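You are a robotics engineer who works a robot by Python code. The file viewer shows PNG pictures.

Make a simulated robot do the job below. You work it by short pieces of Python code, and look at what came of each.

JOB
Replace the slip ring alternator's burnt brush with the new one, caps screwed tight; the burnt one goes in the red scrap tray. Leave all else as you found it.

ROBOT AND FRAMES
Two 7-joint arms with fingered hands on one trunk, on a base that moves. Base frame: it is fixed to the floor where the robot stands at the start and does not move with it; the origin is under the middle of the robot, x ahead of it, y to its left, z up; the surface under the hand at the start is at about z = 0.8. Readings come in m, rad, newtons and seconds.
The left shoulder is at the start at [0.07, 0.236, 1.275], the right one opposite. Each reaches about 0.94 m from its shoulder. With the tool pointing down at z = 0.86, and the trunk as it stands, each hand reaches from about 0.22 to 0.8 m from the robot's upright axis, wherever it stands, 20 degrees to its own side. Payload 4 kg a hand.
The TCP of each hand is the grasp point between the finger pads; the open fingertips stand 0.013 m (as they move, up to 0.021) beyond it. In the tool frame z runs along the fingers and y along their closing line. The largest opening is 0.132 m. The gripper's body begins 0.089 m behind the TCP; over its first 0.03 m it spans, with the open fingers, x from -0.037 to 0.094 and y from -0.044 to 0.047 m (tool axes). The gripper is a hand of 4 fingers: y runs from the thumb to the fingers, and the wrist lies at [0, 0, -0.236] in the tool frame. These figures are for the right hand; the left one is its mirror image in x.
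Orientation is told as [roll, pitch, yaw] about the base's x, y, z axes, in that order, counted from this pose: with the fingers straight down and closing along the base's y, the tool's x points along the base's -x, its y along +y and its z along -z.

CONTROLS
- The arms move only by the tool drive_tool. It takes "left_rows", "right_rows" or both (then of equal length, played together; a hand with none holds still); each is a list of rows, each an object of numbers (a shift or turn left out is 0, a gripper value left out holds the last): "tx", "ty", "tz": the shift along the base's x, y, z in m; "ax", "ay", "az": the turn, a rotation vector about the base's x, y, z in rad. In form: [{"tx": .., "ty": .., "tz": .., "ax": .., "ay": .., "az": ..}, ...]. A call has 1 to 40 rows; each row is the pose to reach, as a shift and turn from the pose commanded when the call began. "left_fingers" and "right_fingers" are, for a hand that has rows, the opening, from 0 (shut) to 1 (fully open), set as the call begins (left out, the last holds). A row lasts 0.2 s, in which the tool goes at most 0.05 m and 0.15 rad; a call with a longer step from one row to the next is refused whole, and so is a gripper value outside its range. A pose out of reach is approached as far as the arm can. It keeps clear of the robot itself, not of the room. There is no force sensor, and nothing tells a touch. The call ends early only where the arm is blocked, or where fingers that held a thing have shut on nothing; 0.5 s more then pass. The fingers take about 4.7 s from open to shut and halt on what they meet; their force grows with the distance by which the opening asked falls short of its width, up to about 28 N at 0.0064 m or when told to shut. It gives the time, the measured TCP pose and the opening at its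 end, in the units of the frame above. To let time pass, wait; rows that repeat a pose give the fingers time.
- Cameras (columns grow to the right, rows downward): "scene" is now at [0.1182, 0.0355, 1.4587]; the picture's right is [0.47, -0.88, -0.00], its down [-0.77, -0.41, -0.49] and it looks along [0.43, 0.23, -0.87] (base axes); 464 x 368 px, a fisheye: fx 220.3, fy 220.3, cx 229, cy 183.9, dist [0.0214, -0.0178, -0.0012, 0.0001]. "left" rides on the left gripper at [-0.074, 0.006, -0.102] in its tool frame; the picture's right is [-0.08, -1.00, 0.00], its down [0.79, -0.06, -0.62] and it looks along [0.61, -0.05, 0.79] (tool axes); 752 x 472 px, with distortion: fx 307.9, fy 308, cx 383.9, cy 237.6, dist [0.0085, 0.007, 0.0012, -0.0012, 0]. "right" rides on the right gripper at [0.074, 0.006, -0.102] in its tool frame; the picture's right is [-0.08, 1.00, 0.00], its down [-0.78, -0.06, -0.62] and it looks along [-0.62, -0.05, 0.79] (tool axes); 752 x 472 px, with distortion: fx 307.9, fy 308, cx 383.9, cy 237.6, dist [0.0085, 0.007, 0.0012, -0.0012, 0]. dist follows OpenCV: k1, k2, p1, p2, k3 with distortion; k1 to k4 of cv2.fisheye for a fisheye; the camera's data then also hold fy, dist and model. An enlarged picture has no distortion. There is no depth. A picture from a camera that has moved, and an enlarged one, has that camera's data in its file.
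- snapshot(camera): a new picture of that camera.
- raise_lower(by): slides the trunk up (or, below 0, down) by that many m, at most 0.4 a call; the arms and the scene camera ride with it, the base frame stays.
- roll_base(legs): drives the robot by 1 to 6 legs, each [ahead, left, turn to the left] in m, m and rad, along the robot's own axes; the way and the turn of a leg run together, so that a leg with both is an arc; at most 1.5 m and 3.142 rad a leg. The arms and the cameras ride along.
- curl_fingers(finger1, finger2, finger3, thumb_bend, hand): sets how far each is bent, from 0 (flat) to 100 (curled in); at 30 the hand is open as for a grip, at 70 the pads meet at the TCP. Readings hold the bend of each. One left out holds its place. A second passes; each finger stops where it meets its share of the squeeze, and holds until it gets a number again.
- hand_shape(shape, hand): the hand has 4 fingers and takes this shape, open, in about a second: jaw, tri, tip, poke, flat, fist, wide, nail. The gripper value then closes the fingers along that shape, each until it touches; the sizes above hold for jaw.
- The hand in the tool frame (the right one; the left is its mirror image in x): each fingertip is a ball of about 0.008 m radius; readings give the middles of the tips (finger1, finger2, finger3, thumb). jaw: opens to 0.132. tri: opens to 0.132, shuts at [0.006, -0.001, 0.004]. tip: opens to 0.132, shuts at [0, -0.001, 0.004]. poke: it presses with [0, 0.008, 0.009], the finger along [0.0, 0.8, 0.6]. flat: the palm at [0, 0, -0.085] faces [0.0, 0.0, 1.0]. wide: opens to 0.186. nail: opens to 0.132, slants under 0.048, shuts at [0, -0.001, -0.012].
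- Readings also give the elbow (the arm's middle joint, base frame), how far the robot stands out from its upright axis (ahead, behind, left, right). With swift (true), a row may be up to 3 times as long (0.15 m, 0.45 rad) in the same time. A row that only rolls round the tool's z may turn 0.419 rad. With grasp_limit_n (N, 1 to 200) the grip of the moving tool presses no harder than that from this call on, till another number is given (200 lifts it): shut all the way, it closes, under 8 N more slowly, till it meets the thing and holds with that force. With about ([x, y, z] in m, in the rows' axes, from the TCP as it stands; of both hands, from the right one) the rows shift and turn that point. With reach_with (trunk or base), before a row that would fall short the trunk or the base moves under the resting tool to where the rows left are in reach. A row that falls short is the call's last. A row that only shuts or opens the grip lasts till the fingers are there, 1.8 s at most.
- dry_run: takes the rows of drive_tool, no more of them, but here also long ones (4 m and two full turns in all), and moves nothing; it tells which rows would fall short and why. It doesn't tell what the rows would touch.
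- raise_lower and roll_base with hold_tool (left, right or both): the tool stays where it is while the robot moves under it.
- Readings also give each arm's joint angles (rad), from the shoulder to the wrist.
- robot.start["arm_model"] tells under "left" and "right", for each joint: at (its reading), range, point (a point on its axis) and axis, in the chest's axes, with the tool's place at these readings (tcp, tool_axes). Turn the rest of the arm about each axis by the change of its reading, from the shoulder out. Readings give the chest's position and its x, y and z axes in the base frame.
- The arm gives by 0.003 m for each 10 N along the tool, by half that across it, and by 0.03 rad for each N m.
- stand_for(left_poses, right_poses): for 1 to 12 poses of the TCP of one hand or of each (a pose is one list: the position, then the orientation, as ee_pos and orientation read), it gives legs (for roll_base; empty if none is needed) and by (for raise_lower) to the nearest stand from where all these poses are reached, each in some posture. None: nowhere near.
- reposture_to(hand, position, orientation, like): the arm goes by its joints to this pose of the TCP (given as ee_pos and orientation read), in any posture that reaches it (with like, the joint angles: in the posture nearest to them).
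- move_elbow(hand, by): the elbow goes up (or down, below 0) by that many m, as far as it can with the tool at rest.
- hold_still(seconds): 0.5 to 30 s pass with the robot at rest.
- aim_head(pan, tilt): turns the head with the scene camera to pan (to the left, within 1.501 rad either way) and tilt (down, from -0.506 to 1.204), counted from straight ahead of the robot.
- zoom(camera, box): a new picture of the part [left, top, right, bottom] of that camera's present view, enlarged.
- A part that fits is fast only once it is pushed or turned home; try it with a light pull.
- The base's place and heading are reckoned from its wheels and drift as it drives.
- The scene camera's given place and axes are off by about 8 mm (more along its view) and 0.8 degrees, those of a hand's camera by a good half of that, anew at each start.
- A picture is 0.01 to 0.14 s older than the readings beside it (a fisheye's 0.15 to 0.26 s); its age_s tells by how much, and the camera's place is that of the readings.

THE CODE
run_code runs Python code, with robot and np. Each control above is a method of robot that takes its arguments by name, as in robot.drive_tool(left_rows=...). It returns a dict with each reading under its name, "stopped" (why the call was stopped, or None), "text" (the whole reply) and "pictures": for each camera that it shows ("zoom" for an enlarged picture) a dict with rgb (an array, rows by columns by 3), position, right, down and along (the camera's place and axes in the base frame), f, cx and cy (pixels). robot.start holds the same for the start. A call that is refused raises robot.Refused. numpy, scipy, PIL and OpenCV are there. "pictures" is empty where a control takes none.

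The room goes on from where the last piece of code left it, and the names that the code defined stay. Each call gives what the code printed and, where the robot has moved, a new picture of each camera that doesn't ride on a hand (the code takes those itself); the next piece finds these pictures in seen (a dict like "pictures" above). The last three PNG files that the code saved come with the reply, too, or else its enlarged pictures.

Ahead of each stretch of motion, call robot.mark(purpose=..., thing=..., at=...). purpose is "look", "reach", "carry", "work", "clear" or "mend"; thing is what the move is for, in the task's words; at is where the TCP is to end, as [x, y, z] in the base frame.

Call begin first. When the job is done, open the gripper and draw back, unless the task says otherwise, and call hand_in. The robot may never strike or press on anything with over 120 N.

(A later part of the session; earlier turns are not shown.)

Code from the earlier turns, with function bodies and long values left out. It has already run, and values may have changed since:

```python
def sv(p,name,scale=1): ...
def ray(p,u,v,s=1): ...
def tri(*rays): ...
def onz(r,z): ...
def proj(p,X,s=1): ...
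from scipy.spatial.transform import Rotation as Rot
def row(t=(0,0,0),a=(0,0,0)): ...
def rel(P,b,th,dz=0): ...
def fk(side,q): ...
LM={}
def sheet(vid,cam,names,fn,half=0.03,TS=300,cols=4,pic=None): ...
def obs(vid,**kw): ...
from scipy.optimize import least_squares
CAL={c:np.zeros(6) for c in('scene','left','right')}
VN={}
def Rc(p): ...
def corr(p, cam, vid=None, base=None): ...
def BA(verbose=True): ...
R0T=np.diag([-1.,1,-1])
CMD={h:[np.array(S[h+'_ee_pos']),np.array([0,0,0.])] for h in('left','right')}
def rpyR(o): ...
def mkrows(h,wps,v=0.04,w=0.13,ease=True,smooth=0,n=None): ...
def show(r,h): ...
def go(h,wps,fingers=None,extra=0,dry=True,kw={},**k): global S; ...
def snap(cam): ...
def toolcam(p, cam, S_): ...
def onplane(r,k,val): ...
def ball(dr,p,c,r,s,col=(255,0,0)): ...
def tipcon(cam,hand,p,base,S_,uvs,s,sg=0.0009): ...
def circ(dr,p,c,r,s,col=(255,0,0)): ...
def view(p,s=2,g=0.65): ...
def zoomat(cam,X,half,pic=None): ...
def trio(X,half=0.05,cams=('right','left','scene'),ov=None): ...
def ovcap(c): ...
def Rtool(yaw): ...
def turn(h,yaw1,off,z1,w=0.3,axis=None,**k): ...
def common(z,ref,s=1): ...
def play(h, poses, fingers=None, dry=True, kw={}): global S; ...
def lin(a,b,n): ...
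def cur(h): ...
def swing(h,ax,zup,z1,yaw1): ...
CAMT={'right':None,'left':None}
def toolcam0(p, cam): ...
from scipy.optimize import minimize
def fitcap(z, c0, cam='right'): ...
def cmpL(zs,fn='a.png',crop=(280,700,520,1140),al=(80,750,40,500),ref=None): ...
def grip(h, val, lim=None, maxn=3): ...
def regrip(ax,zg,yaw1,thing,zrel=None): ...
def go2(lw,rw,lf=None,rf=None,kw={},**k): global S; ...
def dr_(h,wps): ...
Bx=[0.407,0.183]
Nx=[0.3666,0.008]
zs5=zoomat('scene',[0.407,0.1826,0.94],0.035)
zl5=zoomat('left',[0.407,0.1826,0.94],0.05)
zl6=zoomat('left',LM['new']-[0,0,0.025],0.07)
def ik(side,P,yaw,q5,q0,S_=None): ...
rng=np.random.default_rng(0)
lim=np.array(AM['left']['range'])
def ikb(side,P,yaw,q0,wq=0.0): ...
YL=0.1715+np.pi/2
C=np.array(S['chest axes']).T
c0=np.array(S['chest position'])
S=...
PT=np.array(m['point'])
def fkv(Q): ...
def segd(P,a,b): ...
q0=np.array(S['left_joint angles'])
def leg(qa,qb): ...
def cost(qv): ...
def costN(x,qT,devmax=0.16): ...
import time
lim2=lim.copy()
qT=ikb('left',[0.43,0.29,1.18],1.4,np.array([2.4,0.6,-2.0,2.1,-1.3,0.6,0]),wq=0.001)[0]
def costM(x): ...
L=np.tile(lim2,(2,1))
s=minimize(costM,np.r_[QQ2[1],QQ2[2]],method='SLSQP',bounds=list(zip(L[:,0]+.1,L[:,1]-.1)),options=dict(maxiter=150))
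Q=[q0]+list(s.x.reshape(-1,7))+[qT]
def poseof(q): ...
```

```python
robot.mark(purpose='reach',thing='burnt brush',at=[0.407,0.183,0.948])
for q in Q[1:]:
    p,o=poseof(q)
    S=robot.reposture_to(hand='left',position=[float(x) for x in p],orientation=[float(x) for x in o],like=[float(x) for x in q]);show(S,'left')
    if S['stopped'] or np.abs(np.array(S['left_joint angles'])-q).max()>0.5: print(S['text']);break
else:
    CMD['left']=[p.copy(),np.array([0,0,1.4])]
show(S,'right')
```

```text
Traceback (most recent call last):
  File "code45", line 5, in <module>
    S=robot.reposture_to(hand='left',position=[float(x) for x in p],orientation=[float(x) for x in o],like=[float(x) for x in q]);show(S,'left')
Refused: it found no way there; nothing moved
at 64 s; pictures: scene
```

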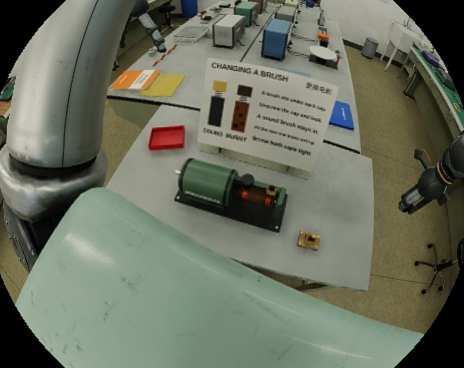

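```python
def rows_from_Q(Q,tail=[],step=0.3):
    qs=np.vstack([qa+np.linspace(0,1,61)[1:,None]*(qb-qa) for qa,qb in zip(Q[:-1],Q[1:])]);qs=np.vstack([Q[0],qs])
    p,Rm,_=fkv(qs);Rs=Rot.from_matrix(Rm@R0T.T)
    d=np.maximum(np.linalg.norm(np.diff(p,axis=0),axis=1)*3,(Rs[1:]*Rs[:-1].inv()).magnitude());c=np.r_[0,np.cumsum(d)]
    n=int(np.ceil(c[-1]/step));idx=[np.argmin(abs(c-x)) for x in np.linspace(0,c[-1],n+1)[1:]]
    p0,o0=CMD['left'];R0=rpyR(o0)
    rows=[row(p[i]-p0,(Rs[i]*R0.inv()).as_rotvec()) for i in idx]
    rows+=[row(np.array(w[:3])-p0,(rpyR([0,0,w[3]])*R0.inv()).as_rotvec()) for w in tail]
    return rows,c[-1]
rows,tot=rows_from_Q(Q,[[*Bx,1.0,YL]]);print(len(rows),tot)
print(robot.dry_run(left_rows=rows)['text'])
rows,tot=rows_from_Q(Q[:2]);print(len(rows),tot)
print(robot.dry_run(left_rows=rows)['text'])
print(robot.dry_run(left_rows=[row(np.array([*Bx,1.05])-CMD['left'][0],(0,0,YL))]))
```

```text
31 8.995944860362748
left hand would fall short: row 7, 8, 9, 10, 20, 28, 29, 30, 31 (row 7: joint 3, 5 at its end (1 is at the shoulder); short by 0.024 m and 0.157 rad; another posture of the arm reaches the last pose; with reach_with the robot looks for a place from which the rows are in reach)
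left fingertips at the last pose, as now bent (base frame): [[0.301, 0.188, 1.013], [0.332, 0.17, 0.996], [0.309, 0.142, 1.013], [0.48, 0.196, 0.997]]
8 2.1398770031064456
left hand would fall short: row 8 (row 8: joint 3, 5 at its end (1 is at the shoulder); short by 0.029 m and 0.192 rad; another posture of the arm reaches the last pose; with reach_with the robot looks for a place from which the rows are in reach)
left fingertips at the last pose, as now bent (base frame): [[0.831, 0.522, 1.402], [0.821, 0.488, 1.382], [0.835, 0.516, 1.357], [0.703, 0.397, 1.382]]
{'stopped': None, 'text': "left hand would fall short: row 1 (row 1: the arm would meet the robot's body; short by 0.281 m and 1.065 rad; another posture of the arm reaches the last pose; with reach_with the robot looks for a place from which the rows are in reach)\nleft fingertips at the last pose, as now bent (base frame): [[0.301, 0.188, 1.063], [0.332, 0.17, 1.046], [0.309, 0.143, 1.063], [0.48, 0.195, 1.047]]", 'left hand would fall short': "row 1 (row 1: the arm would meet the robot's body; short by 0.281 m and 1.065 rad; another posture of the arm reaches the last pose; with reach_with the robot looks for a place from which the rows are in reach)", 'left fingertips at the last pose, as now bent (base frame)': [[0.301, 0.188, 1.063], [0.332, 0.17, 1.046], [0.309, 0.143, 1.063], [0.48, 0.195, 1.047]], 'pictures': {}}
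at 64 s; pictures: scene
```

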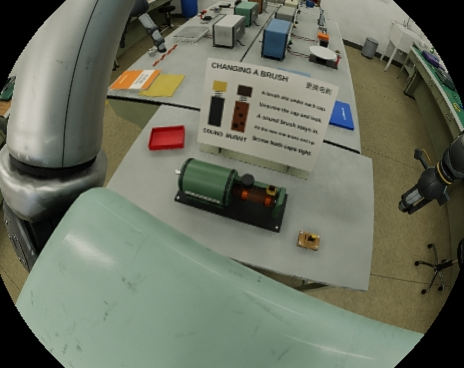

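```python
lim3=lim.copy();lim3[5]=[-1.2,1.0]
def costM(x,devmax=0.15):
    Q=[q0]+list(x.reshape(-1,7))+[qT];tot=0
    for k,(qa,qb) in enumerate(zip(Q[:-1],Q[1:])):
        p,Rm,pts,dev,sink=leg(qa,qb);el=pts[:,3]-c0
        zmin=np.interp(p[:,0],[0.48,0.58],[1.17,1.22])
        tot+=np.linalg.norm(np.diff(p,axis=0),axis=1).sum()+0.3*np.linalg.norm(np.diff(pts[:,5],axis=0),axis=1).sum()+300*max(0,dev-devmax)**2+300*max(0,sink-0.02)**2+300*np.sum(np.maximum(0,zmin-p[:,2])**2)+300*np.sum(np.maximum(0,1.22-pts[:,4:6,2])**2)+300*np.sum(np.maximum(0,0.2-el[:,1])**2)+0.1*np.linalg.norm(qb-qa)
    return tot
for K in (1,2):
    res=[];t0=time.time()
    for i in range(6):
        x0=np.array([1.5,0.4,0,0.3,0,0,-0.8]) if K==1 else np.array([1.7,0.3,1.2,0.5,0.5,0,-1,1.7,0.5,-1.2,0.5,-0.5,0,-0.5])
        L=np.tile(lim3,(K,1));x0=np.clip(x0+(i>0)*rng.normal(0,0.3,7*K),L[:,0]+.16,L[:,1]-.16)
        s=minimize(costM,x0,method='SLSQP',bounds=list(zip(L[:,0]+.15,L[:,1]-.15)),options=dict(maxiter=80));res.append((s.fun,s.x))
        if time.time()-t0>25: break
    res.sort(key=lambda x:x[0])
    for f,x in res[:3]: print(round(f,3),np.round(x,2))
    Q=[q0]+list(res[0][1].reshape(-1,7))+[qT]
    for qa,qb in zip(Q[:-1],Q[1:]):
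        p,Rm,pts,dev,sink=leg(qa,qb);print('dev',dev,'sink',sink)
        for i in (0,3,7,11,14): print('   ',np.round(p[i],3),'z',np.round(Rm[i][:,2],2),'elbow',np.round(pts[i,3],2),'wrist',np.round(pts[i,5],2))
    globals()['QQ%d'%K]=Q
    rows,tot=rows_from_Q(Q,[[*Bx,1.0,YL]]);print(len(rows),tot,robot.dry_run(left_rows=rows)['text'].split('\n')[0])
```

```text
7.141 [ 0.6   1.89  0.22  0.18 -1.32  0.85 -0.84]
7.141 [ 0.6   1.89  0.22  0.18 -1.32  0.85 -0.83]
7.141 [ 0.6   1.89  0.22  0.18 -1.32  0.85 -0.84]
dev 0.1999262084463891 sink 0.04064355901343508
    [0.451 0.592 1.248] z [ 0.  0. -1.] elbow [0.29 0.35 1.53] wrist [0.45 0.59 1.48]
    [0.275 0.936 1.223] z [-0.47  0.47 -0.75] elbow [0.34 0.49 1.42] wrist [0.39 0.83 1.4 ]
    [0.076 1.084 1.52 ] z [-0.74  0.45  0.5 ] elbow [0.25 0.64 1.28] wrist [0.25 0.98 1.4 ]
    [0.273 1.044 1.601] z [0.45 0.11 0.89] elbow [0.08 0.7  1.28] wrist [0.17 1.02 1.39]
    [0.261 1.028 1.469] z [0.97 0.16 0.16] elbow [0.01 0.68 1.39] wrist [0.03 0.99 1.43]
dev 0.24233332251188353 sink 0.0
    [0.261 1.028 1.469] z [0.97 0.16 0.16] elbow [0.01 0.68 1.39] wrist [0.03 0.99 1.43]
    [0.438 0.92  1.34 ] z [ 0.97 -0.23 -0.02] elbow [0.06 0.7  1.3 ] wrist [0.21 0.97 1.34]
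    [0.612 0.567 1.31 ] z [ 0.57 -0.77 -0.28] elbow [0.19 0.67 1.29] wrist [0.48 0.75 1.38]
    [0.531 0.274 1.262] z [ 0.07 -0.61 -0.79] elbow [0.27 0.6  1.4 ] wrist [0.51 0.42 1.45]
    [0.43 0.29 1.18] z [-0. -0. -1.] elbow [0.25 0.52 1.51] wrist [0.43 0.29 1.42]
31 8.797152553333872 left hand would fall short: row 20, 31 (row 20: joint 5 at its end (1 is at the shoulder); short by 0.105 m and 6.126 rad; another posture of the arm reaches the last pose; with reach_with the robot looks for a place from which the rows are in reach)
2.649 [ 1.32 -0.13  0.41  1.38  1.32  0.85 -1.12  0.25  1.39  0.03  1.75 -0.29  0.85 -0.82]
2.727 [ 1.76  0.41  1.77  0.18  0.53 -1.05 -1.08  1.83 -0.01 -1.81  0.3  -0.86 -1.05 -0.7 ]
2.729 [ 1.74  0.4   1.8   0.18  0.52 -1.05 -0.99  1.82 -0.01 -1.79  0.3  -0.86 -1.05 -0.62]
dev 0.15342845486819823 sink 0.006518139949226676
    [0.451 0.592 1.248] z [ 0.  0. -1.] elbow [0.29 0.35 1.53] wrist [0.45 0.59 1.48]
    [0.396 0.685 1.247] z [-0.21  0.25 -0.95] elbow [0.33 0.35 1.48] wrist [0.45 0.63 1.47]
    [0.345 0.753 1.31 ] z [-0.49  0.55 -0.68] elbow [0.38 0.34 1.39] wrist [0.46 0.62 1.47]
    [0.362 0.741 1.406] z [-0.63  0.74 -0.22] elbow [0.4  0.33 1.29] wrist [0.51 0.57 1.46]
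    [0.423 0.68  1.455] z [-0.58  0.8   0.17] elbow [0.39 0.32 1.22] wrist [0.56 0.49 1.41]
dev 0.151523418226754 sink 0.0
    [0.423 0.68  1.455] z [-0.58  0.8   0.17] elbow [0.39 0.32 1.22] wrist [0.56 0.49 1.41]
    [0.382 0.727 1.519] z [-0.61  0.52  0.6 ] elbow [0.37 0.43 1.14] wrist [0.53 0.6  1.38]
    [0.412 0.656 1.591] z [-0.27 -0.08  0.96] elbow [0.27 0.56 1.1 ] wrist [0.47 0.68 1.36]
    [0.519 0.519 1.509] z [ 0.28 -0.66  0.69] elbow [0.16 0.66 1.14] wrist [0.45 0.68 1.34]
    [0.556 0.454 1.332] z [ 0.48 -0.87  0.11] elbow [0.1  0.7  1.22] wrist [0.44 0.66 1.31]
dev 0.15167565604648925 sink 0.011049442174007273
    [0.556 0.454 1.332] z [ 0.48 -0.87  0.11] elbow [0.1  0.7  1.22] wrist [0.44 0.66 1.31]
    [0.548 0.34  1.299] z [ 0.28 -0.96  0.05] elbow [0.16 0.68 1.2 ] wrist [0.48 0.57 1.29]
    [0.48  0.176 1.259] z [-0.09 -0.95 -0.29] elbow [0.26 0.63 1.25] wrist [0.5  0.4  1.33]
    [0.421 0.165 1.182] z [-0.18 -0.54 -0.82] elbow [0.3  0.57 1.39] wrist [0.46 0.29 1.38]
    [0.43 0.29 1.18] z [-0. -0. -1.] elbow [0.25 0.52 1.51] wrist [0.43 0.29 1.42]
26 7.409017651239725 left hand would fall short: row 12, 13, 14, 15, 16, 17, 18, 19, 20, 21, 22, 23, 24, 25, 26 (row 12: joint 6 at its end (1 is at the shoulder); short by 0.03 m and 3.386 rad; another posture of the arm reaches the last pose; with reach_with the robot looks for a place from which the rows are in reach)
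at 64 s; pictures: scene
```

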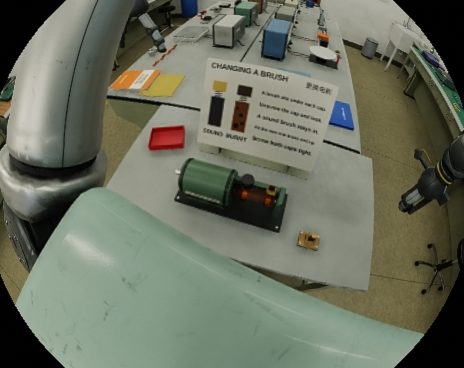

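```python
sh=C@PT[1]+c0
def ikpose(P,Rt,q0_,k=None,val=None):
    def f(q):
        p,Rm,_=fkv(q[None]);r_=np.r_[(p[0]-P)*5,(Rm[0]-Rt).ravel()*.7,(q-q0_)*1e-3]
        return r_ if k is None else np.r_[r_,q[k]-val]
    s=least_squares(f,q0_);return s.x,np.linalg.norm(s.fun[:12])
def Xpose(az,tilt,yaw): return (Rot.from_rotvec(tilt*np.array([np.sin(az),-np.cos(az),0]))*Rot.from_euler('z',yaw))
for P,az,tilt,yaw in (([0.74,0.62,1.22],0.35,0.9,0.7),([0.78,0.62,1.24],0.35,1.0,0.7),([0.82,0.58,1.25],0.25,1.1,0.7)):
    Rt=Xpose(az,tilt,yaw).as_matrix()@R0T;q=np.array([2.0,0.1,2.0,1.1,0.8,0.2,-2]);print(P,Rt[:,2])
    for q3 in np.linspace(2.2,-2.2,9):
        q,e=ikpose(np.array(P),Rt,q,2,q3);print('  ',np.round(q,2),round(e,3),np.round(fkv(q[None])[2][0,3],2))
```

```text
[0.74, 0.62, 1.22] [ 0.7358  0.2686 -0.6216]
   [ 2.26 -0.15  2.2   1.45  0.64 -0.03 -0.72] 0.0 [0.33 0.33 1.48]
   [ 1.93 -0.28  1.65  1.38  1.   -0.29 -0.39] 0.0 [0.37 0.29 1.39]
   [ 1.6  -0.23  1.1   1.31  1.26 -0.63 -0.1 ] 0.0 [0.39 0.3  1.3 ]
   [ 1.33 -0.04  0.55  1.25  1.42 -1.06  0.2 ] 0.0 [0.39 0.36 1.22]
   [ 1.08  0.28  0.01  1.34  1.12 -1.56  0.95] 0.029 [0.36 0.45 1.14]
   [ 1.44  0.45 -0.55  0.7   2.39 -2.14 -0.07] 0.0 [0.37 0.49 1.26]
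   [ 1.49  0.62 -1.1   0.79  2.28 -2.5   0.41] 0.0 [0.35 0.53 1.27]
   [ 1.67  0.66 -1.65  0.72  2.37 -2.87  0.66] 0.0 [0.34 0.54 1.3 ]
   [ 1.82  0.6  -2.2   0.58  2.52 -3.25  0.93] 0.0 [0.35 0.53 1.33]
[0.78, 0.62, 1.24] [ 0.7905  0.2885 -0.5403]
   [ 2.21 -0.14  2.2   1.34  0.57 -0.08 -0.65] 0.0 [0.34 0.33 1.47]
   [ 1.9  -0.26  1.65  1.28  0.88 -0.32 -0.28] 0.0 [0.38 0.29 1.38]
   [ 1.59 -0.23  1.1   1.22  1.07 -0.64  0.07] 0.0 [0.4  0.3  1.29]
   [ 1.3  -0.05  0.55  1.21  1.11 -1.04  0.5 ] 0.0 [0.39 0.35 1.21]
   [ 1.04  0.29  0.04  1.34  0.48 -1.42  1.58] 0.075 [0.35 0.45 1.13]
   [ 1.13  0.42 -0.41  1.27  0.91 -1.52  1.54] 0.3 [0.36 0.48 1.16]
   [ 1.61  0.42 -1.1   0.29  2.54 -2.7   0.08] 0.068 [0.38 0.47 1.3 ]
   [ 1.66  0.45 -1.65  0.25  2.52 -3.05  0.48] 0.063 [0.38 0.48 1.3 ]
   [ 1.72  0.45 -2.2   0.23  2.62 -3.36  0.89] 0.082 [0.37 0.48 1.31]
[0.82, 0.58, 1.25] [ 0.8635  0.2205 -0.4536]
   [ 2.15 -0.17  2.2   1.27  0.55 -0.19 -0.53] 0.0 [0.35 0.32 1.45]
   [ 1.86 -0.29  1.65  1.23  0.79 -0.42 -0.12] 0.0 [0.38 0.28 1.37]
   [ 1.55 -0.27  1.1   1.2   0.9  -0.71  0.27] 0.0 [0.39 0.29 1.28]
   [ 1.25 -0.1   0.55  1.23  0.79 -1.06  0.85] 0.0 [0.39 0.34 1.19]
   [ 1.06  0.47  0.    1.26 -0.64 -1.16  2.75] 0.0 [0.34 0.51 1.15]
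   [ 1.27  0.75 -0.55  1.2  -0.9  -0.86  3.4 ] 0.0 [0.31 0.58 1.22]
   [ 1.55  0.88 -1.1   1.21 -0.88 -0.62  3.73] 0.0 [0.3  0.6  1.28]
   [ 1.86  0.89 -1.65  1.23 -0.8  -0.43  3.99] 0.0 [0.28 0.6  1.34]
   [ 2.16  0.81 -2.2   1.26 -0.65 -0.26  4.26] 0.0 [0.28 0.59 1.4 ]
at 64 s; pictures: none, as the robot has not moved
```

```python
lim3=lim.copy();lim3[5]=[-1.35,1.0];lim3[1,0]=-0.3;lim3[3,0]=0.25
for K,x0 in ((2,[1.7,0.1,1.6,0.7,0.7,-0.5,-1,1.7,0.5,-1.6,0.7,-0.7,-0.5,-0.6]),(3,[1.85,-0.1,1.65,1.0,0.7,-0.4,-1.1, 1.2,0.3,0,0.9,0,-1.0,-0.9, 1.85,0.7,-1.65,1.0,-0.7,-0.4,-0.7])):
    L=np.tile(lim3,(K,1))
    s=minimize(costM,np.array(x0),args=(0.14,),method='SLSQP',bounds=list(zip(L[:,0]+.15,L[:,1]-.15)),options=dict(maxiter=120))
    Q=[q0]+list(s.x.reshape(-1,7))+[qT];print(s.fun);print(np.round(Q,2))
    for qa,qb in zip(Q[:-1],Q[1:]):
        p,Rm,pts,dev,sink=leg(qa,qb);print('dev',dev,'sink',sink)
        for i in (0,3,7,11,14): print('   ',np.round(p[i],3),'z',np.round(Rm[i][:,2],2),'elbow',np.round(pts[i,3],2),'wrist',np.round(pts[i,5],2))
    globals()['QQ%d'%K]=Q
    rows,tot=rows_from_Q(Q[:2]);print(len(rows),tot,robot.dry_run(left_rows=rows)['text'].split('\n')[0])
```

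```text
2.8026152599771175
[[ 2.43 -0.11  1.86  1.52  1.46  0.86 -1.34]
 [ 1.81  0.33  1.62  0.4   0.72 -1.2  -1.07]
 [ 1.82 -0.01 -1.75  0.4  -0.88 -1.2  -0.7 ]
 [ 2.48  0.59 -2.05  2.   -1.34  0.7  -0.43]]
dev 0.13523160016411767 sink 0.0002727537825140125
    [0.451 0.592 1.248] z [ 0.  0. -1.] elbow [0.29 0.35 1.53] wrist [0.45 0.59 1.48]
    [0.589 0.664 1.259] z [ 0.38  0.14 -0.91] elbow [0.32 0.38 1.5 ] wrist [0.5  0.63 1.47]
    [0.746 0.71  1.313] z [ 0.8   0.17 -0.58] elbow [0.35 0.42 1.45] wrist [0.56 0.67 1.45]
    [0.84  0.658 1.36 ] z [ 0.97 -0.14 -0.19] elbow [0.36 0.46 1.39] wrist [0.61 0.69 1.41]
    [0.844 0.57  1.355] z [ 0.85 -0.53 -0.01] elbow [0.36 0.49 1.35] wrist [0.64 0.69 1.36]
dev 0.09490836353137101 sink 0.0
    [0.844 0.57  1.355] z [ 0.85 -0.53 -0.01] elbow [0.36 0.49 1.35] wrist [0.64 0.69 1.36]
    [0.858 0.578 1.402] z [ 0.88 -0.3  -0.36] elbow [0.37 0.46 1.37] wrist [0.65 0.65 1.49]
    [0.878 0.477 1.451] z [ 0.84  0.13 -0.53] elbow [0.38 0.41 1.39] wrist [0.68 0.45 1.58]
    [0.88  0.394 1.391] z [ 0.73  0.58 -0.37] elbow [0.38 0.35 1.38] wrist [0.71 0.26 1.48]
    [0.855 0.419 1.363] z [0.6  0.8  0.02] elbow [0.39 0.32 1.36] wrist [0.71 0.23 1.36]
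dev 0.14133492417624569 sink 0.0
    [0.855 0.419 1.363] z [0.6  0.8  0.02] elbow [0.39 0.32 1.36] wrist [0.71 0.23 1.36]
    [0.878 0.337 1.361] z [ 0.86  0.48 -0.19] elbow [0.38 0.37 1.4 ] wrist [0.68 0.22 1.41]
    [0.795 0.254 1.302] z [ 0.82  0.1  -0.56] elbow [0.34 0.43 1.45] wrist [0.6  0.23 1.43]
    [0.608 0.249 1.22 ] z [ 0.42 -0.05 -0.91] elbow [0.29 0.48 1.49] wrist [0.51 0.26 1.43]
    [0.43 0.29 1.18] z [-0. -0. -1.] elbow [0.25 0.52 1.51] wrist [0.43 0.29 1.42]
7 2.085950712815309 every row is in reach
2.4804865432616636
[[ 2.43 -0.11  1.86  1.52  1.46  0.86 -1.34]
 [ 1.38 -0.15  0.63  1.58  1.32 -1.01 -1.07]
 [ 0.74  0.34  0.06  1.83 -0.09 -1.2  -0.88]
 [ 1.31  0.83 -0.66  1.93 -1.32 -0.88 -0.69]
 [ 2.48  0.59 -2.05  2.   -1.34  0.7  -0.43]]
dev 0.14045502173793387 sink 0.020531146030104308
    [0.451 0.592 1.248] z [ 0.  0. -1.] elbow [0.29 0.35 1.53] wrist [0.45 0.59 1.48]
    [0.488 0.665 1.228] z [ 0.19  0.17 -0.97] elbow [0.33 0.34 1.48] wrist [0.44 0.63 1.46]
    [0.54  0.745 1.26 ] z [ 0.42  0.47 -0.78] elbow [0.38 0.34 1.4 ] wrist [0.44 0.63 1.44]
    [0.624 0.732 1.321] z [ 0.67  0.56 -0.49] elbow [0.4  0.33 1.3 ] wrist [0.46 0.6  1.44]
    [0.699 0.637 1.332] z [ 0.86  0.37 -0.36] elbow [0.4  0.32 1.23] wrist [0.5  0.55 1.42]
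dev 0.07540298257707186 sink 0.0
    [0.699 0.637 1.332] z [ 0.86  0.37 -0.36] elbow [0.4  0.32 1.23] wrist [0.5  0.55 1.42]
    [0.691 0.68  1.367] z [ 0.85  0.48 -0.21] elbow [0.39 0.35 1.19] wrist [0.49 0.57 1.42]
    [0.699 0.666 1.399] z [ 0.87  0.48 -0.07] elbow [0.37 0.4  1.13] wrist [0.49 0.55 1.42]
    [0.726 0.594 1.372] z [ 0.93  0.37 -0.06] elbow [0.33 0.44 1.08] wrist [0.51 0.51 1.39]
    [0.739 0.527 1.298] z [ 0.95  0.27 -0.17] elbow [0.29 0.47 1.05] wrist [0.51 0.46 1.34]
dev 0.09310516773219389 sink 0.0
    [0.739 0.527 1.298] z [ 0.95  0.27 -0.17] elbow [0.29 0.47 1.05] wrist [0.51 0.46 1.34]
    [0.742 0.449 1.369] z [ 0.99  0.14 -0.04] elbow [0.31 0.5  1.09] wrist [0.51 0.42 1.38]
    [0.73  0.366 1.392] z [ 1.   -0.03 -0.02] elbow [0.32 0.54 1.15] wrist [0.49 0.37 1.4 ]
    [0.711 0.343 1.354] z [ 0.98 -0.08 -0.15] elbow [0.31 0.57 1.2 ] wrist [0.48 0.36 1.39]
    [0.692 0.376 1.309] z [ 0.95 -0.01 -0.3 ] elbow [0.3  0.6  1.23] wrist [0.47 0.38 1.38]
dev 0.1406104376286621 sink 0.004125965729914638
    [0.692 0.376 1.309] z [ 0.95 -0.01 -0.3 ] elbow [0.3  0.6  1.23] wrist [0.47 0.38 1.38]
    [0.657 0.256 1.284] z [ 0.84 -0.28 -0.46] elbow [0.32 0.58 1.29] wrist [0.46 0.32 1.39]
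    [0.576 0.192 1.224] z [ 0.56 -0.35 -0.75] elbow [0.32 0.56 1.37] wrist [0.44 0.27 1.4 ]
    [0.493 0.23  1.179] z [ 0.25 -0.16 -0.96] elbow [0.29 0.54 1.45] wrist [0.43 0.27 1.41]
    [0.43 0.29 1.18] z [-0. -0. -1.] elbow [0.25 0.52 1.51] wrist [0.43 0.29 1.42]
6 1.648478309281862 every row is in reach
at 64 s; pictures: scene
```

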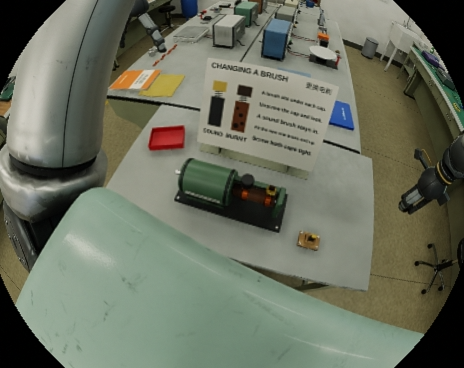

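```python
robot.mark(purpose='reach',thing='burnt brush',at=[0.407,0.183,0.948])
Q=QQ2
for q in Q[1:]:
    p,o=poseof(q)
    S=robot.reposture_to(hand='left',position=[float(x) for x in p],orientation=[float(x) for x in o],like=[float(x) for x in q]);show(S,'left')
    if S['stopped'] or np.abs(np.array(S['left_joint angles'])-q).max()>0.5: print(S['text']);break
else:
    CMD['left']=[p.copy(),np.array([0,0,1.4])]
show(S,'right')
```

```text
t 67.7 stop None left [0.8441 0.5697 1.3554] [1.55, -1.084, -2.102] w 0.1321 cmd [0.4553 0.5954 1.2461] [-0.0013  0.0034 -0.002 ]
   q [1.808, 0.274, 1.578, 0.504, 0.75, -1.257, -1.096] bend [1.0, 30.0, 1.0, 30.0] tips [[-0.0228, 0.1033, -0.0117], [0.0007, 0.0735, 0.0053], [0.0228, 0.1021, -0.0124], [0.0007, -0.076, 0.0035]] chest [-0.0144, 0.1203, 1.2759]
t 74.3 stop None left [0.8549 0.4177 1.3616] [-1.589, 0.119, 2.495] w 0.1321 cmd [0.4553 0.5954 1.2461] [-0.0013  0.0034 -0.002 ]
   q [1.833, 0.026, -1.73, 0.471, -0.925, -1.239, -0.66] bend [1.0, 30.0, 1.0, 30.0] tips [[-0.0228, 0.1033, -0.0117], [0.0007, 0.0735, 0.0053], [0.0228, 0.1021, -0.0124], [0.0007, -0.076, 0.0035]] chest [-0.0143, 0.1198, 1.2734]
t 78.2 stop None left [0.4289 0.2895 1.1801] [0.002, -0.004, 1.398] w 0.1321 cmd [0.4553 0.5954 1.2461] [-0.0013  0.0034 -0.002 ]
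   q [2.522, 0.581, -2.086, 2.025, -1.299, 0.714, -0.407] bend [1.0, 30.0, 1.0, 30.0] tips [[-0.0224, 0.1026, -0.0122], [0.0007, 0.0735, 0.0053], [0.0228, 0.1022, -0.0118], [0.0007, -0.076, 0.0035]] chest [-0.0145, 0.1207, 1.2742]
t 78.2 stop None right [ 0.4892 -0.1904  1.03  ] [0.004, -0.002, -2.383] w 0.0199 cmd [ 0.49 -0.19  1.03] [0.  0.  3.9]
   q [2.269, 0.808, -2.339, 1.892, -1.213, 0.361, -2.936] bend [71.0, 60.0, 72.0, 61.0] tips [[0.0234, 0.0076, 0.005], [-0.0004, 0.0252, 0.0038], [-0.0233, 0.0033, 0.0053], [0.0001, -0.0233, 0.0033]] chest [-0.0145, 0.1207, 1.2742]
at 78 s; pictures: scene
```

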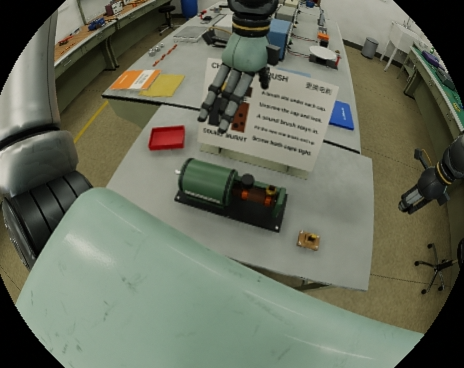

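```python
Y=YL
rest=[[*Bx,1.0,Y],[*Bx,0.948,Y],[*Bx,1.01,Y],[0.39,0.45,1.02,Y],[0.39,0.62,1.02,Y+0.3],[0.48,0.65,0.95,Y+0.5],[0.48,0.65,0.86,Y+0.5],[0.39,0.62,1.0,Y+0.3],[0.38,0.2,1.02,Y],[*Nx,1.0,Y],[*Nx,0.858,Y],[*Nx,1.0,Y],[*Bx,1.0,Y],[*Bx,0.948,Y]]
print(dr_('left',rest))
pl2=snap('left');SL2=S
im,dr=view(pl2,1.5);im.save('a.png')
LM['burnt']=tri(ray(corr(zs5,'scene'),479,450,2),ray(corr(zl5,'left'),650,358,1.5))[0];print(LM['burnt'])
sheet('l2','left',[k for k in LM if k!='capB'],'b.png',half=0.03,pic=pl2)
sheet('s2','scene',['capA','burnt','pNR','pNL','n1','n3','n4','new','sBL','k1','t2'],'c.png',half=0.03)
```

```text
left hand would fall short: row 5, 8 (row 5: joint 3, 5 at its end (1 is at the shoulder); short by 0.063 m and 0.105 rad; another posture of the arm reaches the last pose; with reach_with the robot looks for a place from which the rows are in reach)
[0.4088 0.1819 0.9453]
at 78 s; pictures: scene, a.png, b.png, c.png
```

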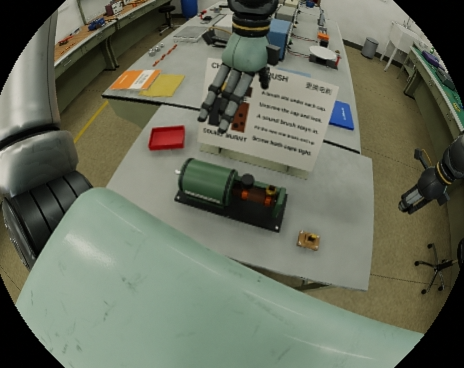

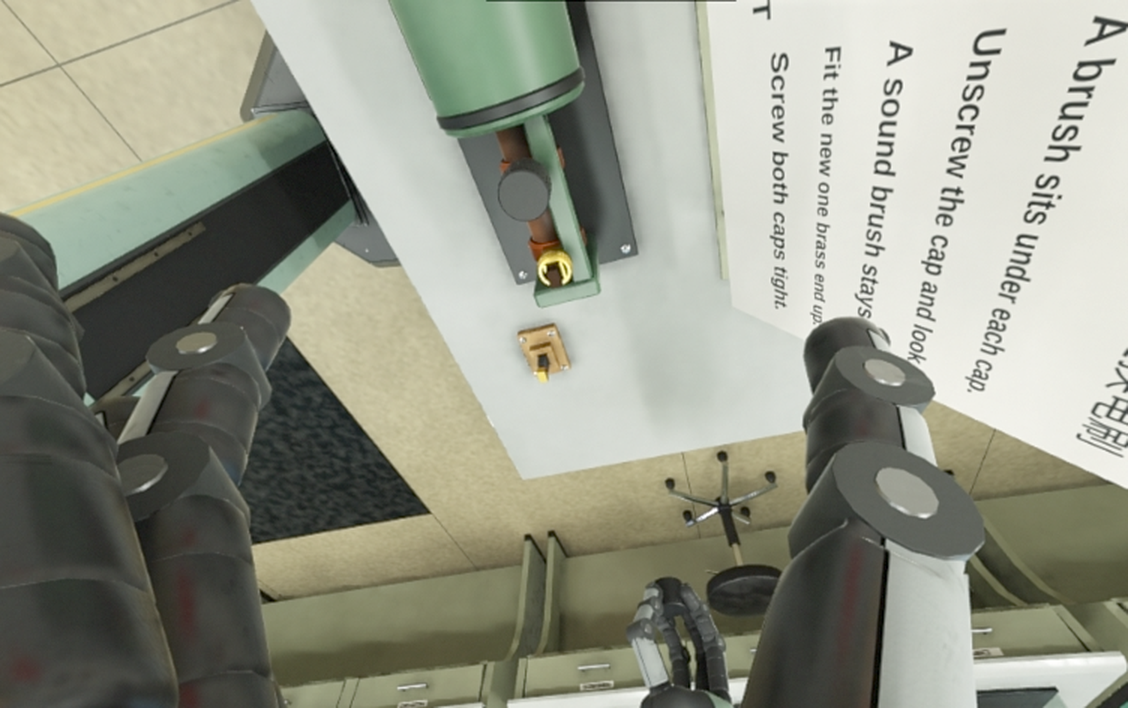

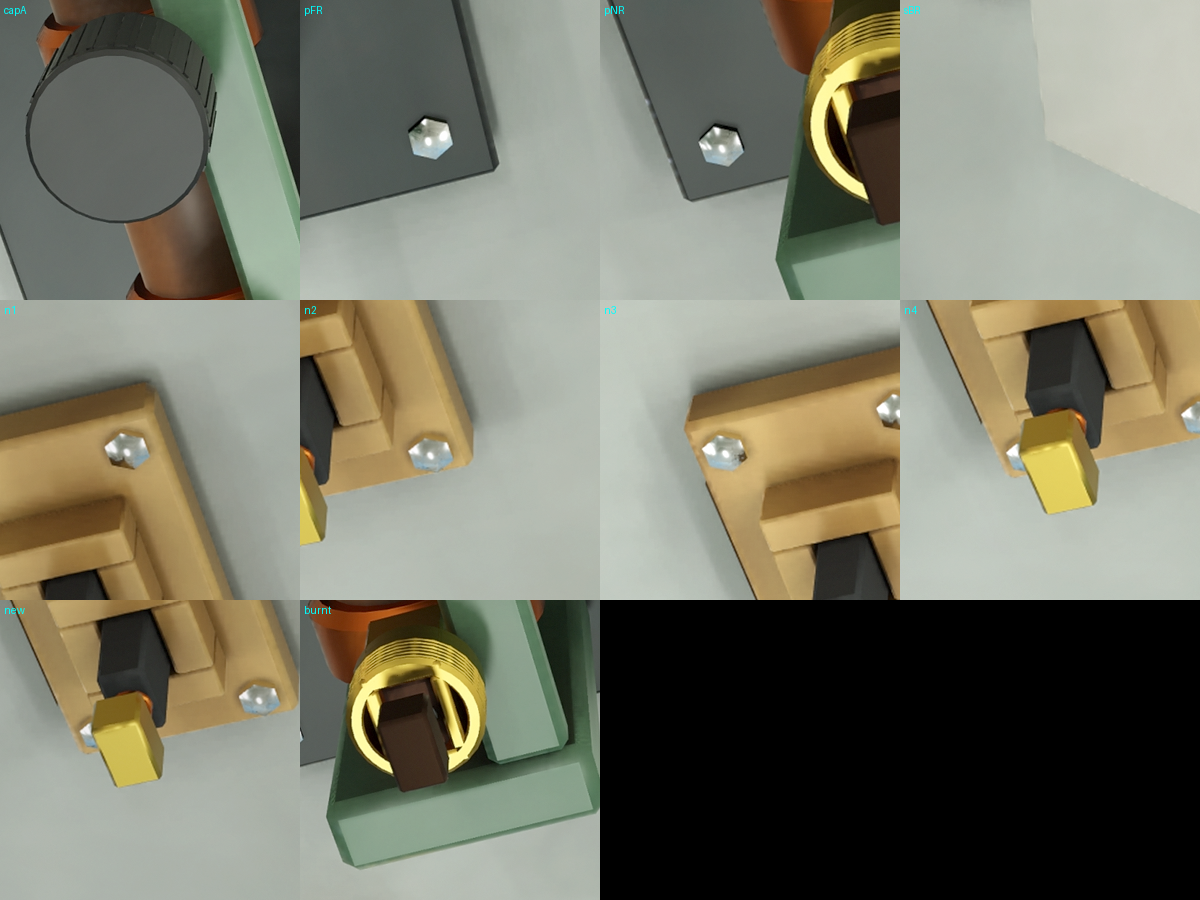

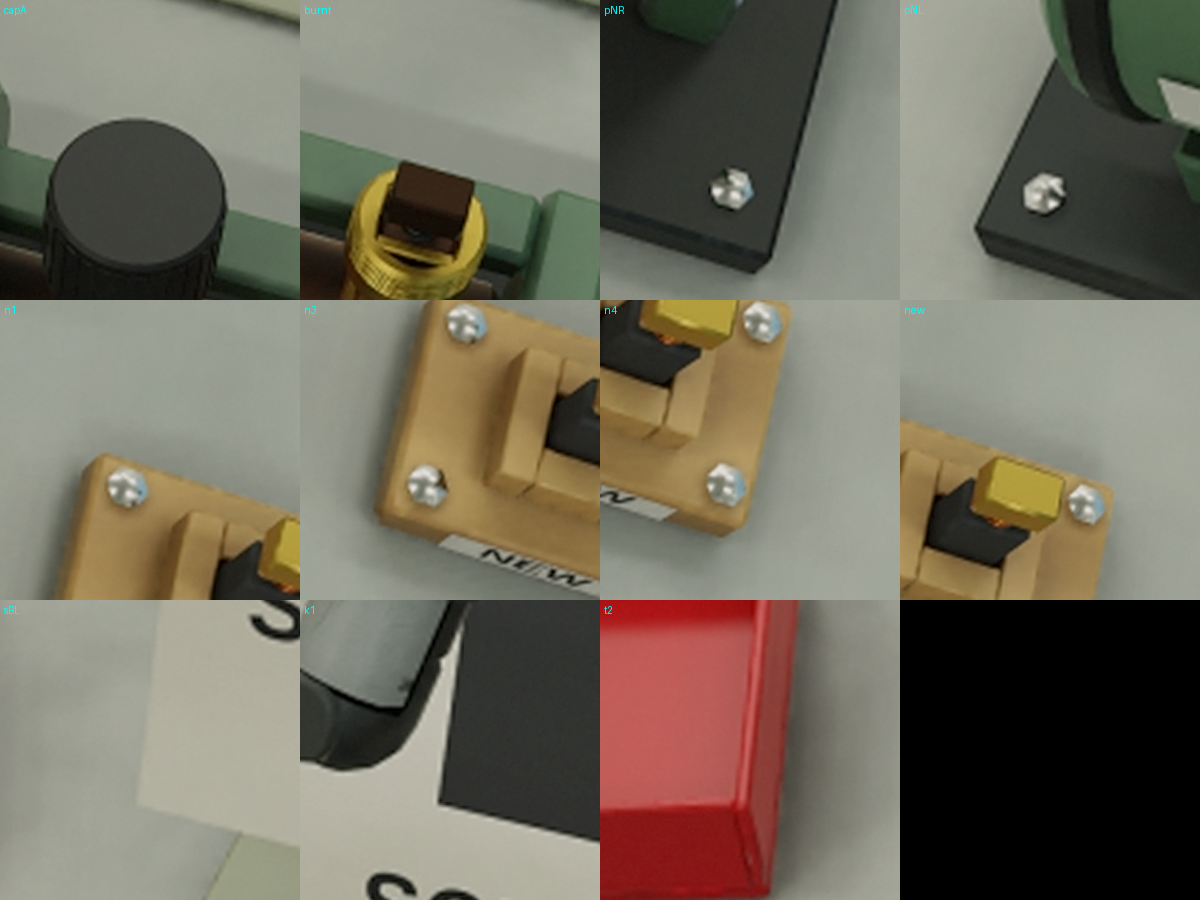

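```python
obs('l2',capA=(117.5,138.5),pFR=(430.5,138.5),pNR=(721.5,146),sBR=(1047,139),n1=(127.5,451),n2=(431,455),n3=(724,453),new=(131,756),burnt=(417,752))
obs('s2',capA=(138,192),burnt=(434,188),pNR=(732,190),pNL=(1044.5,194),n1=(127.5,488),n3=(427,486),n4=(726,485),new=(1024,487),sBL=(136,805),k1=(438.5,803),t2=(741,804))
BA()
go('left',[[*LM['burnt'][:2],0.985,YL]],fingers=0.24,v=0.018)
pl3=snap('left');SL3=S
sheet('l3','left',[k for k in LM if k!='capB'],'b.png',half=0.025,pic=pl3)
z=zoomat('left',LM['burnt']+[0,0,0.015],0.04);im,dr=view(z,1.5);tc=toolcam0(z,'left');zl7=z
for t in S['left_fingertips']: ball(dr,tc,t,0.008,1.5)
im.save('a.png')
```

```text
s1 {'capA': 0.1, 'capB': 0.4, 'pNL': 0.1, 'pNR': 0.3, 't1': 0.7, 't2': 0.6, 't4': 0.1, 'sBL': 0.1, 'sBR': 0.9, 'k1': 0.1, 'y1': 0.3, 'n1': 0.1, 'n2': 0.1, 'n3': 0.1, 'n4': 0.1, 'new': 0.1} [-0.0739 -0.1341  0.0355  0.5225 -0.201  -0.2646]
l1 {'capA': 0.4, 'capB': 0.3, 'pFR': 0.3, 'pFL': 0.0, 'pNL': 0.3, 't1': 0.5, 't2': 0.7, 'sBL': 0.2, 'n2': 0.4, 'new': 0.6} [ 0.0626 -0.07    0.1324  0.5334 -0.529  -0.4268]
r1 {'pFR': 0.3, 't2': 0.2, 't4': 0.1, 'sBL': 0.2, 'sBR': 0.2, 'k1': 0.1, 'y1': 0.2} [ 0.2267 -0.0707 -0.3388  0.9747  1.2573  0.709 ]
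r2 {'capA': 0.3, 'capB': 0.1, 'pFR': 0.2, 'pNR': 0.1, 'sBR': 0.2, 'n1': 0.1, 'n2': 0.3, 'n3': 0.0, 'n4': 0.1, 'new': 0.3} [-0.273   0.455   0.1987 -1.5116 -0.8516 -0.6333]
r3 {'capA': 0.4, 'capB': 0.1, 'pFR': 0.2, 'pNR': 0.2, 'n2': 0.1} [ 0.2411 -0.4005 -0.5503  0.1483  0.1401 -0.1621]
r4 {'pFR': 0.2, 'pNL': 0.1, 'sBR': 0.3, 'capB': 0.2} [ 0.4599 -0.1782  0.3999  0.1189  0.9569 -0.0489]
r5 {'pFR': 0.1, 'capA': 0.2} [ 0.0833  0.1346  0.2594 -0.1592 -0.1464 -0.1279]
g0 {'capB': 0.0} [-0.0742 -0.0105  0.0014  0.0116 -0.0807  0.0024]
g2 {'capB': 0.3} [-0.3078  0.4329 -0.0057 -0.4522 -0.33    0.0161]
g3 {'capB': 0.2} [ 0.3735 -0.0846 -0.0053  0.0924  0.3972 -0.0117]
g4 {'capB': 0.3} [-0.6    -0.3296  0.0129  0.365  -0.6221  0.0184]
l2 {'capA': 0.2, 'pFR': 0.2, 'pNR': 0.1, 'sBR': 0.3, 'n1': 0.1, 'n2': 0.1, 'n3': 0.2, 'new': 0.4, 'burnt': 0.0} [ 0.0663  0.0505 -0.0444 -0.4819  0.2027  0.8249]
s2 {'capA': 0.1, 'burnt': 0.0, 'pNR': 0.2, 'pNL': 0.4, 'n1': 0.1, 'n3': 0.1, 'n4': 0.1, 'new': 0.5, 'sBL': 0.5, 'k1': 0.1, 't2': 0.3} [ 0.0362 -0.0662 -0.0634  0.3908  0.1652  0.0598]
scene [-0.1003 -4.0825 -4.4031  6.7393  3.5715 -1.0411] +- [1.8 1.8 1.6 3.2 2.9 2.5]
left [ 5.8921 -0.703  10.8465  0.65   -4.3797  5.3147] +- [1.1 1.3 1.4 2.5 2.2 2.4]
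right [-0.1347 -3.1794 -4.8563 -4.3622  6.3336 -3.1619] +- [0.4 0.7 1.  1.8 2.  2.1]
burnt [0.4077 0.182  0.9484] [0.5 0.6 1.4]
capA [0.3951 0.2508 0.9536] [0.4 0.4 1.1]
capB [0.407  0.1822 0.9538] [0.3 0.3 1.1]
k1 [0.5478 0.4722 0.9231] [1.2 1.3 2. ]
n1 [0.3793 0.0386 0.8158] [0.6 0.8 1.6]
n2 [ 0.3888 -0.0163  0.8158] [0.7 1.  1.6]
n3 [0.3438 0.0325 0.8159] [0.7 0.9 1.6]
n4 [ 0.3535 -0.0225  0.8159] [0.8 1.1 1.7]
new [0.3667 0.0081 0.8601] [0.7 0.9 1.5]
pFL [0.4154 0.4705 0.8159] [0.9 0.9 1.4]
pFR [0.4731 0.1398 0.8159] [0.4 0.5 1.4]
pNL [0.3018 0.4506 0.816 ] [0.8 0.8 1.4]
pNR [0.359  0.12   0.8158] [0.5 0.6 1.4]
sBL [0.5066 0.4974 0.8611] [0.9 0.8 1.4]
sBR [0.5778 0.0859 0.8613] [0.7 0.7 1.4]
t1 [0.421  0.6778 0.8325] [1.5 1.5 2. ]
t2 [0.4917 0.5609 0.8324] [1.2 1.2 1.9]
t4 [0.5755 0.6111 0.8325] [1.6 1.9 2. ]
y1 [0.6328 0.4408 1.0559] [1.9 1.8 1.9]
cost 24.760156127776536
t 81.5 stop None left [0.4075 0.1798 0.9849] [0.003, 0.004, 1.739] w 0.0312 cmd [0.4077 0.182  0.985 ] [0.     0.     1.7423]
   q [2.063, 0.319, -2.061, 2.086, -1.063, 0.25, 0.314] bend [4.0, 61.0, 4.0, 60.0] tips [[-0.0228, 0.0982, -0.0092], [0.0005, 0.0239, 0.0052], [0.0227, 0.0989, -0.0093], [-0.0002, -0.0269, 0.0047]] chest [-0.0144, 0.1204, 1.2747]
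at 81 s; pictures: scene, b.png, a.png
```

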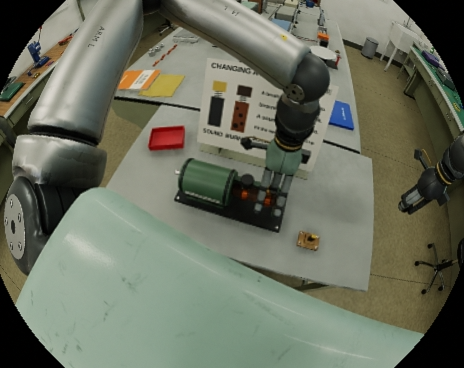

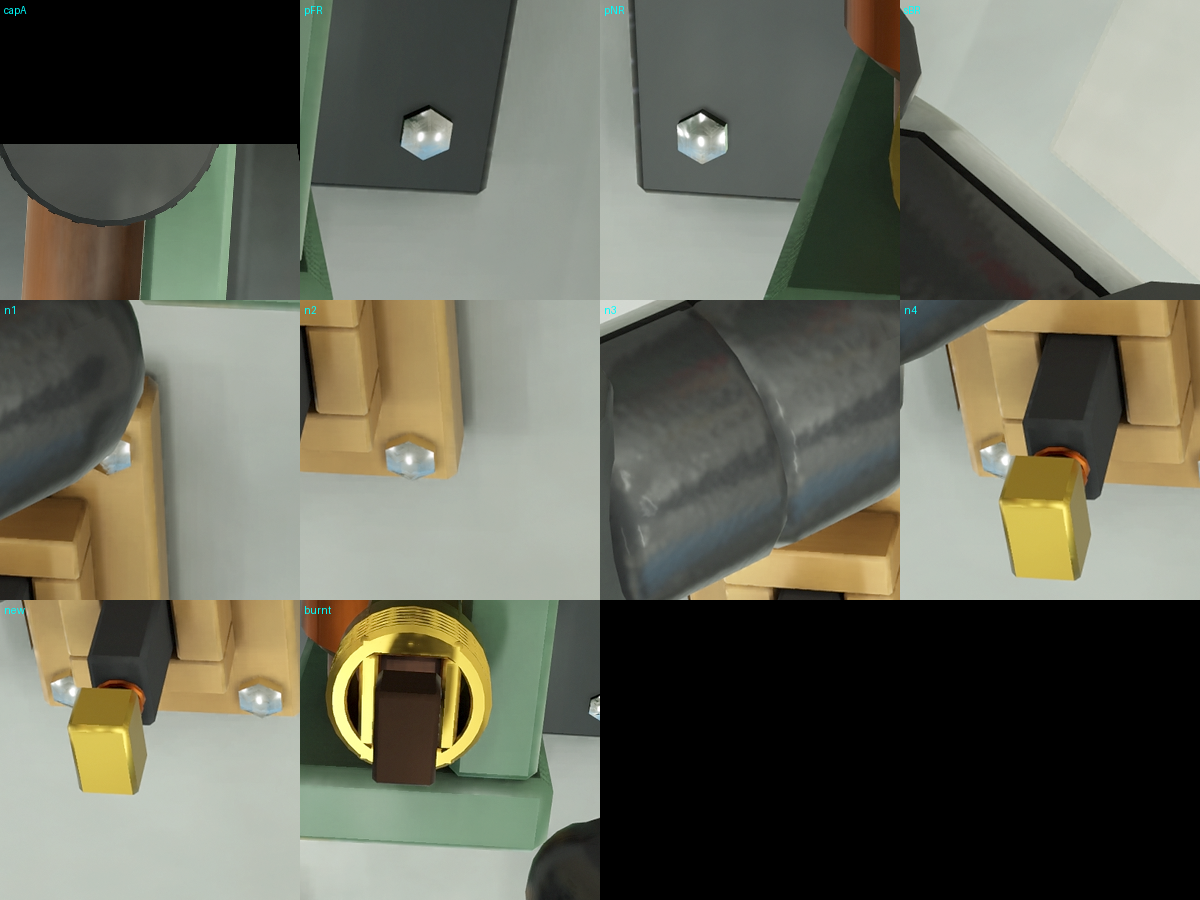

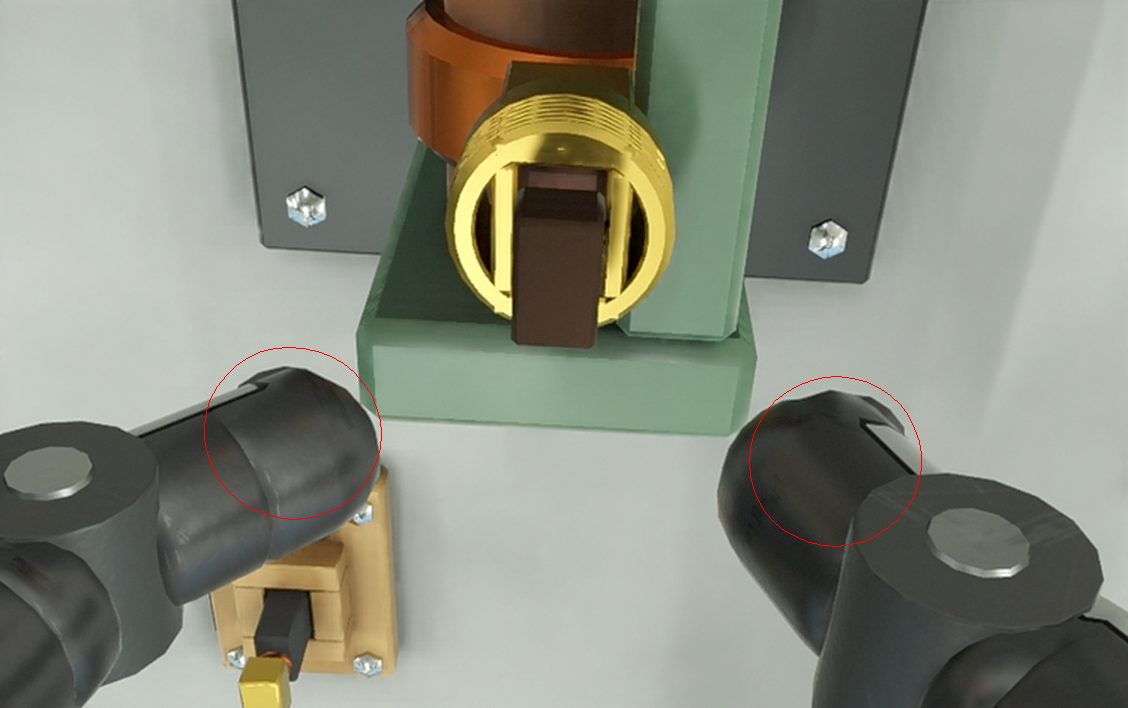

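```python
obs('l3',pFR=(427,135),pNR=(702,138),sBR=(1051,151),n2=(410,462),new=(104,762),burnt=(406,740.5))
BA(False);print(CAL['left'],LM['burnt'],LM['new'],VN['l3'])
CAMT['left']=(pl3,SL3)
def box(dr,p,c,Rm,sz,z0,z1,s,col=(255,0,0)):
    # c: middle of the top face; Rm columns: long, short, up
    V=np.array([[a*sz[0]/2,b*sz[1]/2,-z] for z in(z0,z1) for a,b in((1,1),(1,-1),(-1,-1),(-1,1))])@Rm.T+c
    uv=proj(p,V,s)
    for i,j in[(0,1),(1,2),(2,3),(3,0),(4,5),(5,6),(6,7),(7,4),(0,4),(1,5),(2,6),(3,7)]: dr.line([tuple(uv[i]),tuple(uv[j])],fill=col)
RA=Rot.from_euler('z',YL).as_matrix()
def brush(dr,p,c,s,Rm=RA,body=True):
    box(dr,p,c,Rm,(0.016,0.010),0,0.009,s)
    if body: box(dr,p,c,Rm,(0.016,0.010),0.015,0.045,s,(0,255,255))
def shiftto(q,X,uv,s):
    q=dict(q);d=(np.array(uv)-proj(q,X,s)[0])/s;q['cx']+=d[0];q['cy']+=d[1];return q
zl8=zoomat('left',LM['burnt']-[0,0,0.008],0.025);q=corr(zl8,'left','l3');im,dr=view(zl8,1.5);brush(dr,q,LM['burnt'],1.5);circ(dr,q,np.r_[LM['capB'][:2],0.9355],0.0148,1.5,(0,0,255));im.save('a.png')
q=shiftto(corr(zl5,'left','l1'),LM['burnt'],(650,358),1.5);im,dr=view(zl5,1.5);brush(dr,q,LM['burnt'],1.5);circ(dr,q,np.r_[LM['capB'][:2],0.9355],0.0148,1.5,(0,0,255));im.save('b.png')
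q=shiftto(corr(zl6,'left','l1'),LM['new'],(875,406),1.5);im,dr=view(zl6,1.5);brush(dr,q,LM['new'],1.5);im.save('c.png')
```

```text
cost 26.26699685689036
[ 0.0066 -0.0001  0.0108  0.0014 -0.0053  0.0051] [0.4074 0.1818 0.9487] [0.3666 0.0082 0.8601] [ 0.0003  0.0001  0.     -0.0003 -0.      0.0003]
at 81 s; pictures: a.png, b.png, c.png
```

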